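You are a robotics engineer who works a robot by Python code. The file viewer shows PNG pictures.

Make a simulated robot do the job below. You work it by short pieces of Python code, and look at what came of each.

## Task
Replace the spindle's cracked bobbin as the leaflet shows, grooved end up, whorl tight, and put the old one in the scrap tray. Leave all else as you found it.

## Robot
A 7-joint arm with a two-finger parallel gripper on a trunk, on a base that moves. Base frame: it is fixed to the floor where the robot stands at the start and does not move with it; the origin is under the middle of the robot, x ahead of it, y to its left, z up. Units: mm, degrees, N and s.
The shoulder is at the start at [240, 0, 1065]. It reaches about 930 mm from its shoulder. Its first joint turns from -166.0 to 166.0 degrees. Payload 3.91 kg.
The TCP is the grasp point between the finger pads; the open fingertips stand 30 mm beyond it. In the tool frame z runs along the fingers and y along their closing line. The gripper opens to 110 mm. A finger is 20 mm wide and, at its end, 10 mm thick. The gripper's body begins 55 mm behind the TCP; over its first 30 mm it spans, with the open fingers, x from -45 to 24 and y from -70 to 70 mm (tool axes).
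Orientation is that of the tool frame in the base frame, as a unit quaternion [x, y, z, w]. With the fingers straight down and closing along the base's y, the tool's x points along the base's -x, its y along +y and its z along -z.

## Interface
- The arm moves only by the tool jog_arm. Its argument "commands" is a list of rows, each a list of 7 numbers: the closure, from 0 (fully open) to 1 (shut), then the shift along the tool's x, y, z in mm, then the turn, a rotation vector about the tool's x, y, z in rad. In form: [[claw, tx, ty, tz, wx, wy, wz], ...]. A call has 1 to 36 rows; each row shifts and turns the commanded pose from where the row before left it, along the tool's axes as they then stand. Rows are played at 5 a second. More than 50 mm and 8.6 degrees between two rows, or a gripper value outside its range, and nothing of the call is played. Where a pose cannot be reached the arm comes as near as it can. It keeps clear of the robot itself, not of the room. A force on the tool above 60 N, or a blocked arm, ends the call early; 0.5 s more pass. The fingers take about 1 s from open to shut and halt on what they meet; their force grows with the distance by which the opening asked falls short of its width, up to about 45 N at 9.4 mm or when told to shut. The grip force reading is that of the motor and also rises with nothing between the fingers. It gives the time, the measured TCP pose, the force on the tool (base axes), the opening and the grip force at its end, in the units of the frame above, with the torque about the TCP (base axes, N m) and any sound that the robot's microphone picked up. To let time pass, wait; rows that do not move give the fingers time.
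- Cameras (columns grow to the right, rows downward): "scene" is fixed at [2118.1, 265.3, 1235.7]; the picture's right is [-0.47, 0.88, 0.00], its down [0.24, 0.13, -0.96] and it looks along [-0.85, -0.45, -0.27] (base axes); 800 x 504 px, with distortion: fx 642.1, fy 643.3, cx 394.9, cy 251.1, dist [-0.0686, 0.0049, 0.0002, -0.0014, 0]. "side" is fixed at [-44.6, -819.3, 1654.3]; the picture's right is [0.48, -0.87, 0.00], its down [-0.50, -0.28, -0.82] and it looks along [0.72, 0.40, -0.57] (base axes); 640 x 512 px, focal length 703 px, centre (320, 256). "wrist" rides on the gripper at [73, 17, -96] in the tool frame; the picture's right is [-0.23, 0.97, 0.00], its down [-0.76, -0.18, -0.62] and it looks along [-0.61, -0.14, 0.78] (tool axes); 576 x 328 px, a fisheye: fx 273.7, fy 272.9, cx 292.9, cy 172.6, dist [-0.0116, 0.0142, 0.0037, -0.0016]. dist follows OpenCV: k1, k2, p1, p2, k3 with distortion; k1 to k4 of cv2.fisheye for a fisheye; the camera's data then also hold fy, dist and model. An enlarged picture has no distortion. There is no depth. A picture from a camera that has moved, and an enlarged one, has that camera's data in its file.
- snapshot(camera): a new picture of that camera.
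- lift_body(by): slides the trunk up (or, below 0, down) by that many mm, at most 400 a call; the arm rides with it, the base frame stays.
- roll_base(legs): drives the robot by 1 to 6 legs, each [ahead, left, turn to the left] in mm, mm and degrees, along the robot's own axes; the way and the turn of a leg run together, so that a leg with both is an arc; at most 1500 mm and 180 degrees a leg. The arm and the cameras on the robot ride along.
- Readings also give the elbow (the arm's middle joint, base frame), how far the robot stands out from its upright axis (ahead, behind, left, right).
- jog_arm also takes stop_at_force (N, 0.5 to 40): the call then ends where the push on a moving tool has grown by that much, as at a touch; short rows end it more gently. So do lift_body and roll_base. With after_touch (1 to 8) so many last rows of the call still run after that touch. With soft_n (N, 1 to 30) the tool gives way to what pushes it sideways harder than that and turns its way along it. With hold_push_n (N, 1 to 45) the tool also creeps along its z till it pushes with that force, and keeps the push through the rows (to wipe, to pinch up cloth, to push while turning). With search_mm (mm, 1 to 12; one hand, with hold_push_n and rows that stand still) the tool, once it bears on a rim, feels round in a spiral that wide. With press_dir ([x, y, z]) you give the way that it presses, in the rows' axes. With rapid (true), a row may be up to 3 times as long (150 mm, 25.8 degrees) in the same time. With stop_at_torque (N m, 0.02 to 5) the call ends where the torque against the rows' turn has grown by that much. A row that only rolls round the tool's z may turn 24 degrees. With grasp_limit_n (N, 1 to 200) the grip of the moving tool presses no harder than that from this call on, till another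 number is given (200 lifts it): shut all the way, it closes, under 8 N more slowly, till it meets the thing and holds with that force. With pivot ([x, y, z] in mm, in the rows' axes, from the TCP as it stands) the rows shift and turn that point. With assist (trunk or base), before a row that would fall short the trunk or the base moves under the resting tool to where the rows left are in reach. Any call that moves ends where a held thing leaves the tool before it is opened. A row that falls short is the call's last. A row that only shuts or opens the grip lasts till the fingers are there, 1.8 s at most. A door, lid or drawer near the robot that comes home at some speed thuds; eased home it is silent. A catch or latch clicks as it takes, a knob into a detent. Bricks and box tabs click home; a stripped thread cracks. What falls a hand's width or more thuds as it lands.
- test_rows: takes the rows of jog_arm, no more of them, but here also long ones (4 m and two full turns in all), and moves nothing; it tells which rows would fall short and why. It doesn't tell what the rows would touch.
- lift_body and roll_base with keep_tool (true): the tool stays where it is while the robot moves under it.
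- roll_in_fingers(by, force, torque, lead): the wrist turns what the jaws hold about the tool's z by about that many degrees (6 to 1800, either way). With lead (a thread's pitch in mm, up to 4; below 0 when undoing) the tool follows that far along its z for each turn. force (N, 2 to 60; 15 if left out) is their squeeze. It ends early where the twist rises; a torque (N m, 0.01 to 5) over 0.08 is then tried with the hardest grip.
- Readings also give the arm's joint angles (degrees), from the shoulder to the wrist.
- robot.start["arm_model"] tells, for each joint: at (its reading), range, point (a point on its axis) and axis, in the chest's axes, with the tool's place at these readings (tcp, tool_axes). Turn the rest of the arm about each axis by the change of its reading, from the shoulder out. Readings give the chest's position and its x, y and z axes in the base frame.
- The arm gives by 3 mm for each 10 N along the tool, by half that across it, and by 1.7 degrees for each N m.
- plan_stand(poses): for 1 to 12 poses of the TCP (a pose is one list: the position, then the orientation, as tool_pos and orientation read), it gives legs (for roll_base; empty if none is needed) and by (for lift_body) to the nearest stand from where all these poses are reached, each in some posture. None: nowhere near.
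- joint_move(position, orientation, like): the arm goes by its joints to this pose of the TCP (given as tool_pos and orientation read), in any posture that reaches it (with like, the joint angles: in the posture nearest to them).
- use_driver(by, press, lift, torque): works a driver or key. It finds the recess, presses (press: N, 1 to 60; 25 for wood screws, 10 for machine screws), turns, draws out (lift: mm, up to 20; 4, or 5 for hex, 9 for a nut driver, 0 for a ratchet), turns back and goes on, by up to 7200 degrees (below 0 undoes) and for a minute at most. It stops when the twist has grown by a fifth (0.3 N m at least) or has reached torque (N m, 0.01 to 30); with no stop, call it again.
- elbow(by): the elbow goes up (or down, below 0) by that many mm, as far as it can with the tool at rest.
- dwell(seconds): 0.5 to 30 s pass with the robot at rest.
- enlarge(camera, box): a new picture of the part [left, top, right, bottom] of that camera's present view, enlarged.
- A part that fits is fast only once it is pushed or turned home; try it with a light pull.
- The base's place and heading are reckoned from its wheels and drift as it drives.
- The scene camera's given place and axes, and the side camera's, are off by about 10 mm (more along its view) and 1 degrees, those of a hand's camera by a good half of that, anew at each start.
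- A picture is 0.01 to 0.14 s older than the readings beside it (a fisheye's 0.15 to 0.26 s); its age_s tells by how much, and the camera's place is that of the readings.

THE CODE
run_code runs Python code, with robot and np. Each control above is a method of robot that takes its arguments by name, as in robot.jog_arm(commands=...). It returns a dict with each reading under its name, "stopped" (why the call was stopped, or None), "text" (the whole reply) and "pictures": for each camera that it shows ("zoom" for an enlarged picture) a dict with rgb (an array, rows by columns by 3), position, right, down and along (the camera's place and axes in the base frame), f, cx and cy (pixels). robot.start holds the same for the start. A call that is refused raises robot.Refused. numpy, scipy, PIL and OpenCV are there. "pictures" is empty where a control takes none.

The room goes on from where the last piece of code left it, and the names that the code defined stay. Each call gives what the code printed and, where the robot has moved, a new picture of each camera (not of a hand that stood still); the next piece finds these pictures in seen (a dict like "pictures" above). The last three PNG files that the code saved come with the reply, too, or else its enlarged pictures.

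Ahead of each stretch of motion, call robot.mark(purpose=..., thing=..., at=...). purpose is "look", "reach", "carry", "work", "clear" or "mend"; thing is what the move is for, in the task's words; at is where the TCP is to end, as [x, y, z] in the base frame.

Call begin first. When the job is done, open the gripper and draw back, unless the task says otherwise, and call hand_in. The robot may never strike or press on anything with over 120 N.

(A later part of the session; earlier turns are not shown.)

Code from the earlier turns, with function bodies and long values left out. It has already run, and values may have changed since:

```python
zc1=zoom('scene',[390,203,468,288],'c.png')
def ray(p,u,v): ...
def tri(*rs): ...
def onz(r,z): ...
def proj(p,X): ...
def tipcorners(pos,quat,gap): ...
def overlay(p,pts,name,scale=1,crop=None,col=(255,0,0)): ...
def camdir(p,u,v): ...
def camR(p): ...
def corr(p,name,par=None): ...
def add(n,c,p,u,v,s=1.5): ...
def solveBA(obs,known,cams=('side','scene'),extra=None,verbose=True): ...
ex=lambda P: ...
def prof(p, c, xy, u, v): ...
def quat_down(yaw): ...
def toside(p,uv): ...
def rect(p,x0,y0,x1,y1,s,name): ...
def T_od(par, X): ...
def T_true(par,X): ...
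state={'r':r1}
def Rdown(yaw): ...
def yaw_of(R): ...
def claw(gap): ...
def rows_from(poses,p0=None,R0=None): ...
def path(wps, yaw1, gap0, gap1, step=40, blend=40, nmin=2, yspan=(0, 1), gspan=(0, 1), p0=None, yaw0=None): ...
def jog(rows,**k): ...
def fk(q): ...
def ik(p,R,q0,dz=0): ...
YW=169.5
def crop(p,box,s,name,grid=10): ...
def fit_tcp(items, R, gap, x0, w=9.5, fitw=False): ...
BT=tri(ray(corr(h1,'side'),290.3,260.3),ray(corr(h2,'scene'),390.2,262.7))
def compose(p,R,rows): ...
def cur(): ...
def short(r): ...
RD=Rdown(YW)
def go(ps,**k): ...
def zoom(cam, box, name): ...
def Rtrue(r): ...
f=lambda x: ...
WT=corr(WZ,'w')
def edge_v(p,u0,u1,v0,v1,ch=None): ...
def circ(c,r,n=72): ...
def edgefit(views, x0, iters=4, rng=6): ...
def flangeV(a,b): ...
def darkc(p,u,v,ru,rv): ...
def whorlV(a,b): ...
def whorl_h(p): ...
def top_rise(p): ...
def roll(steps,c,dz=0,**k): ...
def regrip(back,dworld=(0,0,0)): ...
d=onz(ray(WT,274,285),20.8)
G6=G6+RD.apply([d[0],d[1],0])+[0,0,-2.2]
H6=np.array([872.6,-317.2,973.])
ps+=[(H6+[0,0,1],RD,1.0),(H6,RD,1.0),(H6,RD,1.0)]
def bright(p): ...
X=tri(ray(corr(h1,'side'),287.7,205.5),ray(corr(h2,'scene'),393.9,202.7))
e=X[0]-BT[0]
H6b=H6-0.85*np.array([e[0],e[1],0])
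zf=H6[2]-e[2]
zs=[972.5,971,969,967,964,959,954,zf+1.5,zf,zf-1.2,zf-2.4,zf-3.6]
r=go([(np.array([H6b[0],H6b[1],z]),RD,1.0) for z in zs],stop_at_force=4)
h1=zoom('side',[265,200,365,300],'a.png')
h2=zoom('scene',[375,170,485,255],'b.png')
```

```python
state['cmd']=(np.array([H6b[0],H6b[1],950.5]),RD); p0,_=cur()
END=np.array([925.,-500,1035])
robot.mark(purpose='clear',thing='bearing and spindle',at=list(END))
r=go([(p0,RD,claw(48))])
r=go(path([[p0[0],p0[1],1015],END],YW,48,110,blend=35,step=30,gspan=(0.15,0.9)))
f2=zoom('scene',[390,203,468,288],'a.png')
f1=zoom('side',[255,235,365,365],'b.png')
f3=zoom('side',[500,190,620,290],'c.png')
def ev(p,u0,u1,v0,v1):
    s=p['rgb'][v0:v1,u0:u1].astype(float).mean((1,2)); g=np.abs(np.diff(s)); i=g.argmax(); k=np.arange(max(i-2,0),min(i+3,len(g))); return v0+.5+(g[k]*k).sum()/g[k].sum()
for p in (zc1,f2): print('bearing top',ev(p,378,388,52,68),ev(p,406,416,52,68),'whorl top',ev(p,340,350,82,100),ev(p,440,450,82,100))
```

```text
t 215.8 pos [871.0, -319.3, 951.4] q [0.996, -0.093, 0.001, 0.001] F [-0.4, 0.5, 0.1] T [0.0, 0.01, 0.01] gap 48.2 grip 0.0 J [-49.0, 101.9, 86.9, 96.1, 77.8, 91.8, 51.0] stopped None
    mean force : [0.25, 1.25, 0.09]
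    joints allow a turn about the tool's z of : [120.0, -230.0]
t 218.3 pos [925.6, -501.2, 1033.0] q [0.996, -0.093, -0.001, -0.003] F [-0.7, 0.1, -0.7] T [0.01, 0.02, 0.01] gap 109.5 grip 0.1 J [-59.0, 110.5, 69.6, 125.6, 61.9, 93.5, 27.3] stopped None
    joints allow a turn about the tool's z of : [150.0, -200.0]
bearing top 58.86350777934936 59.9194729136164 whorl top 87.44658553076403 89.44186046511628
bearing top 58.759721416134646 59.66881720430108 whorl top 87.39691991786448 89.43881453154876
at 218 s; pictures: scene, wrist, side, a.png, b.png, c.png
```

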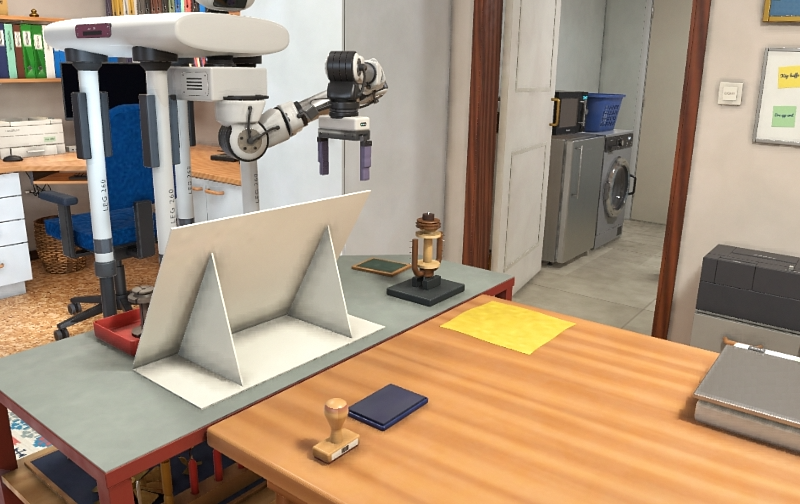

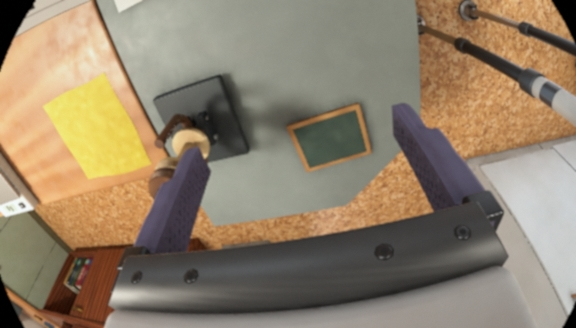

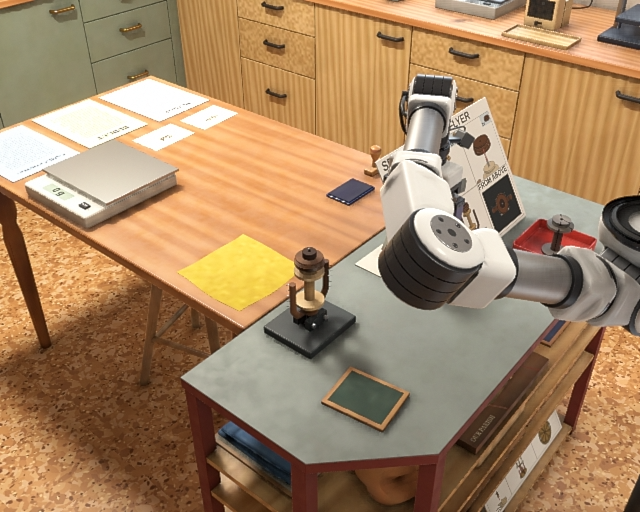

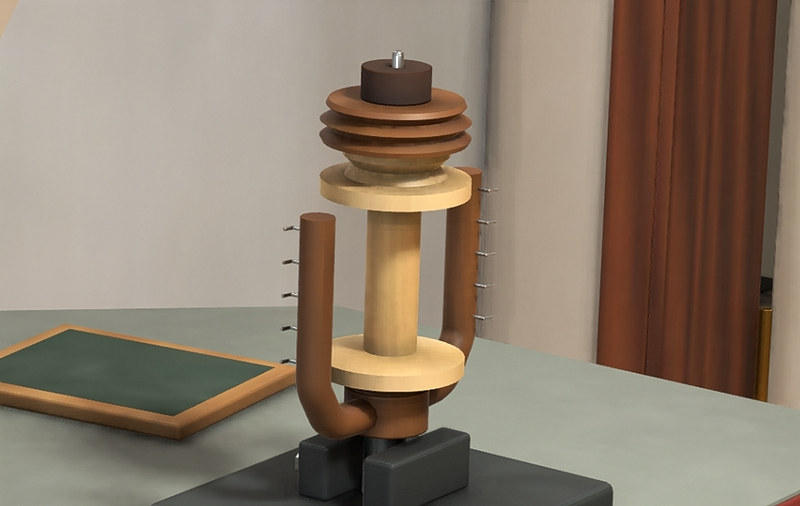

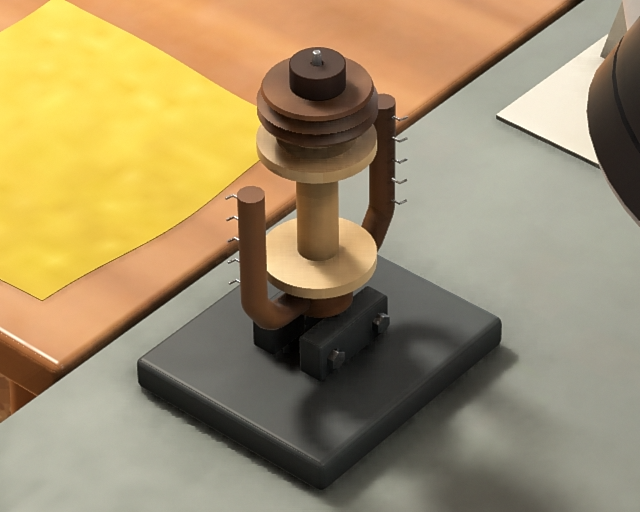

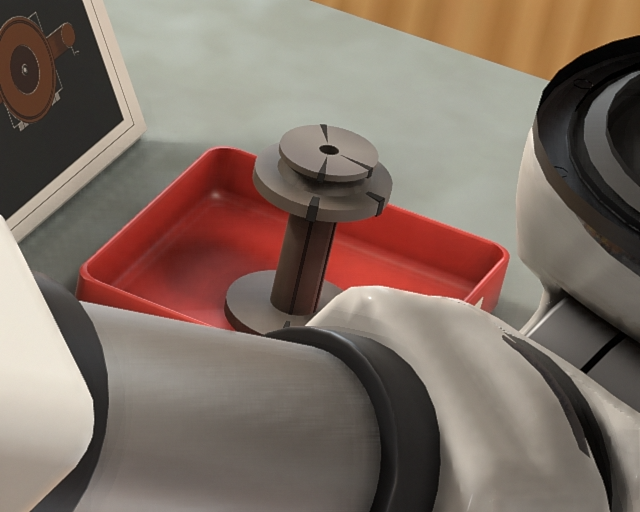

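Request:
hand_in()

```text
Handed in.
```

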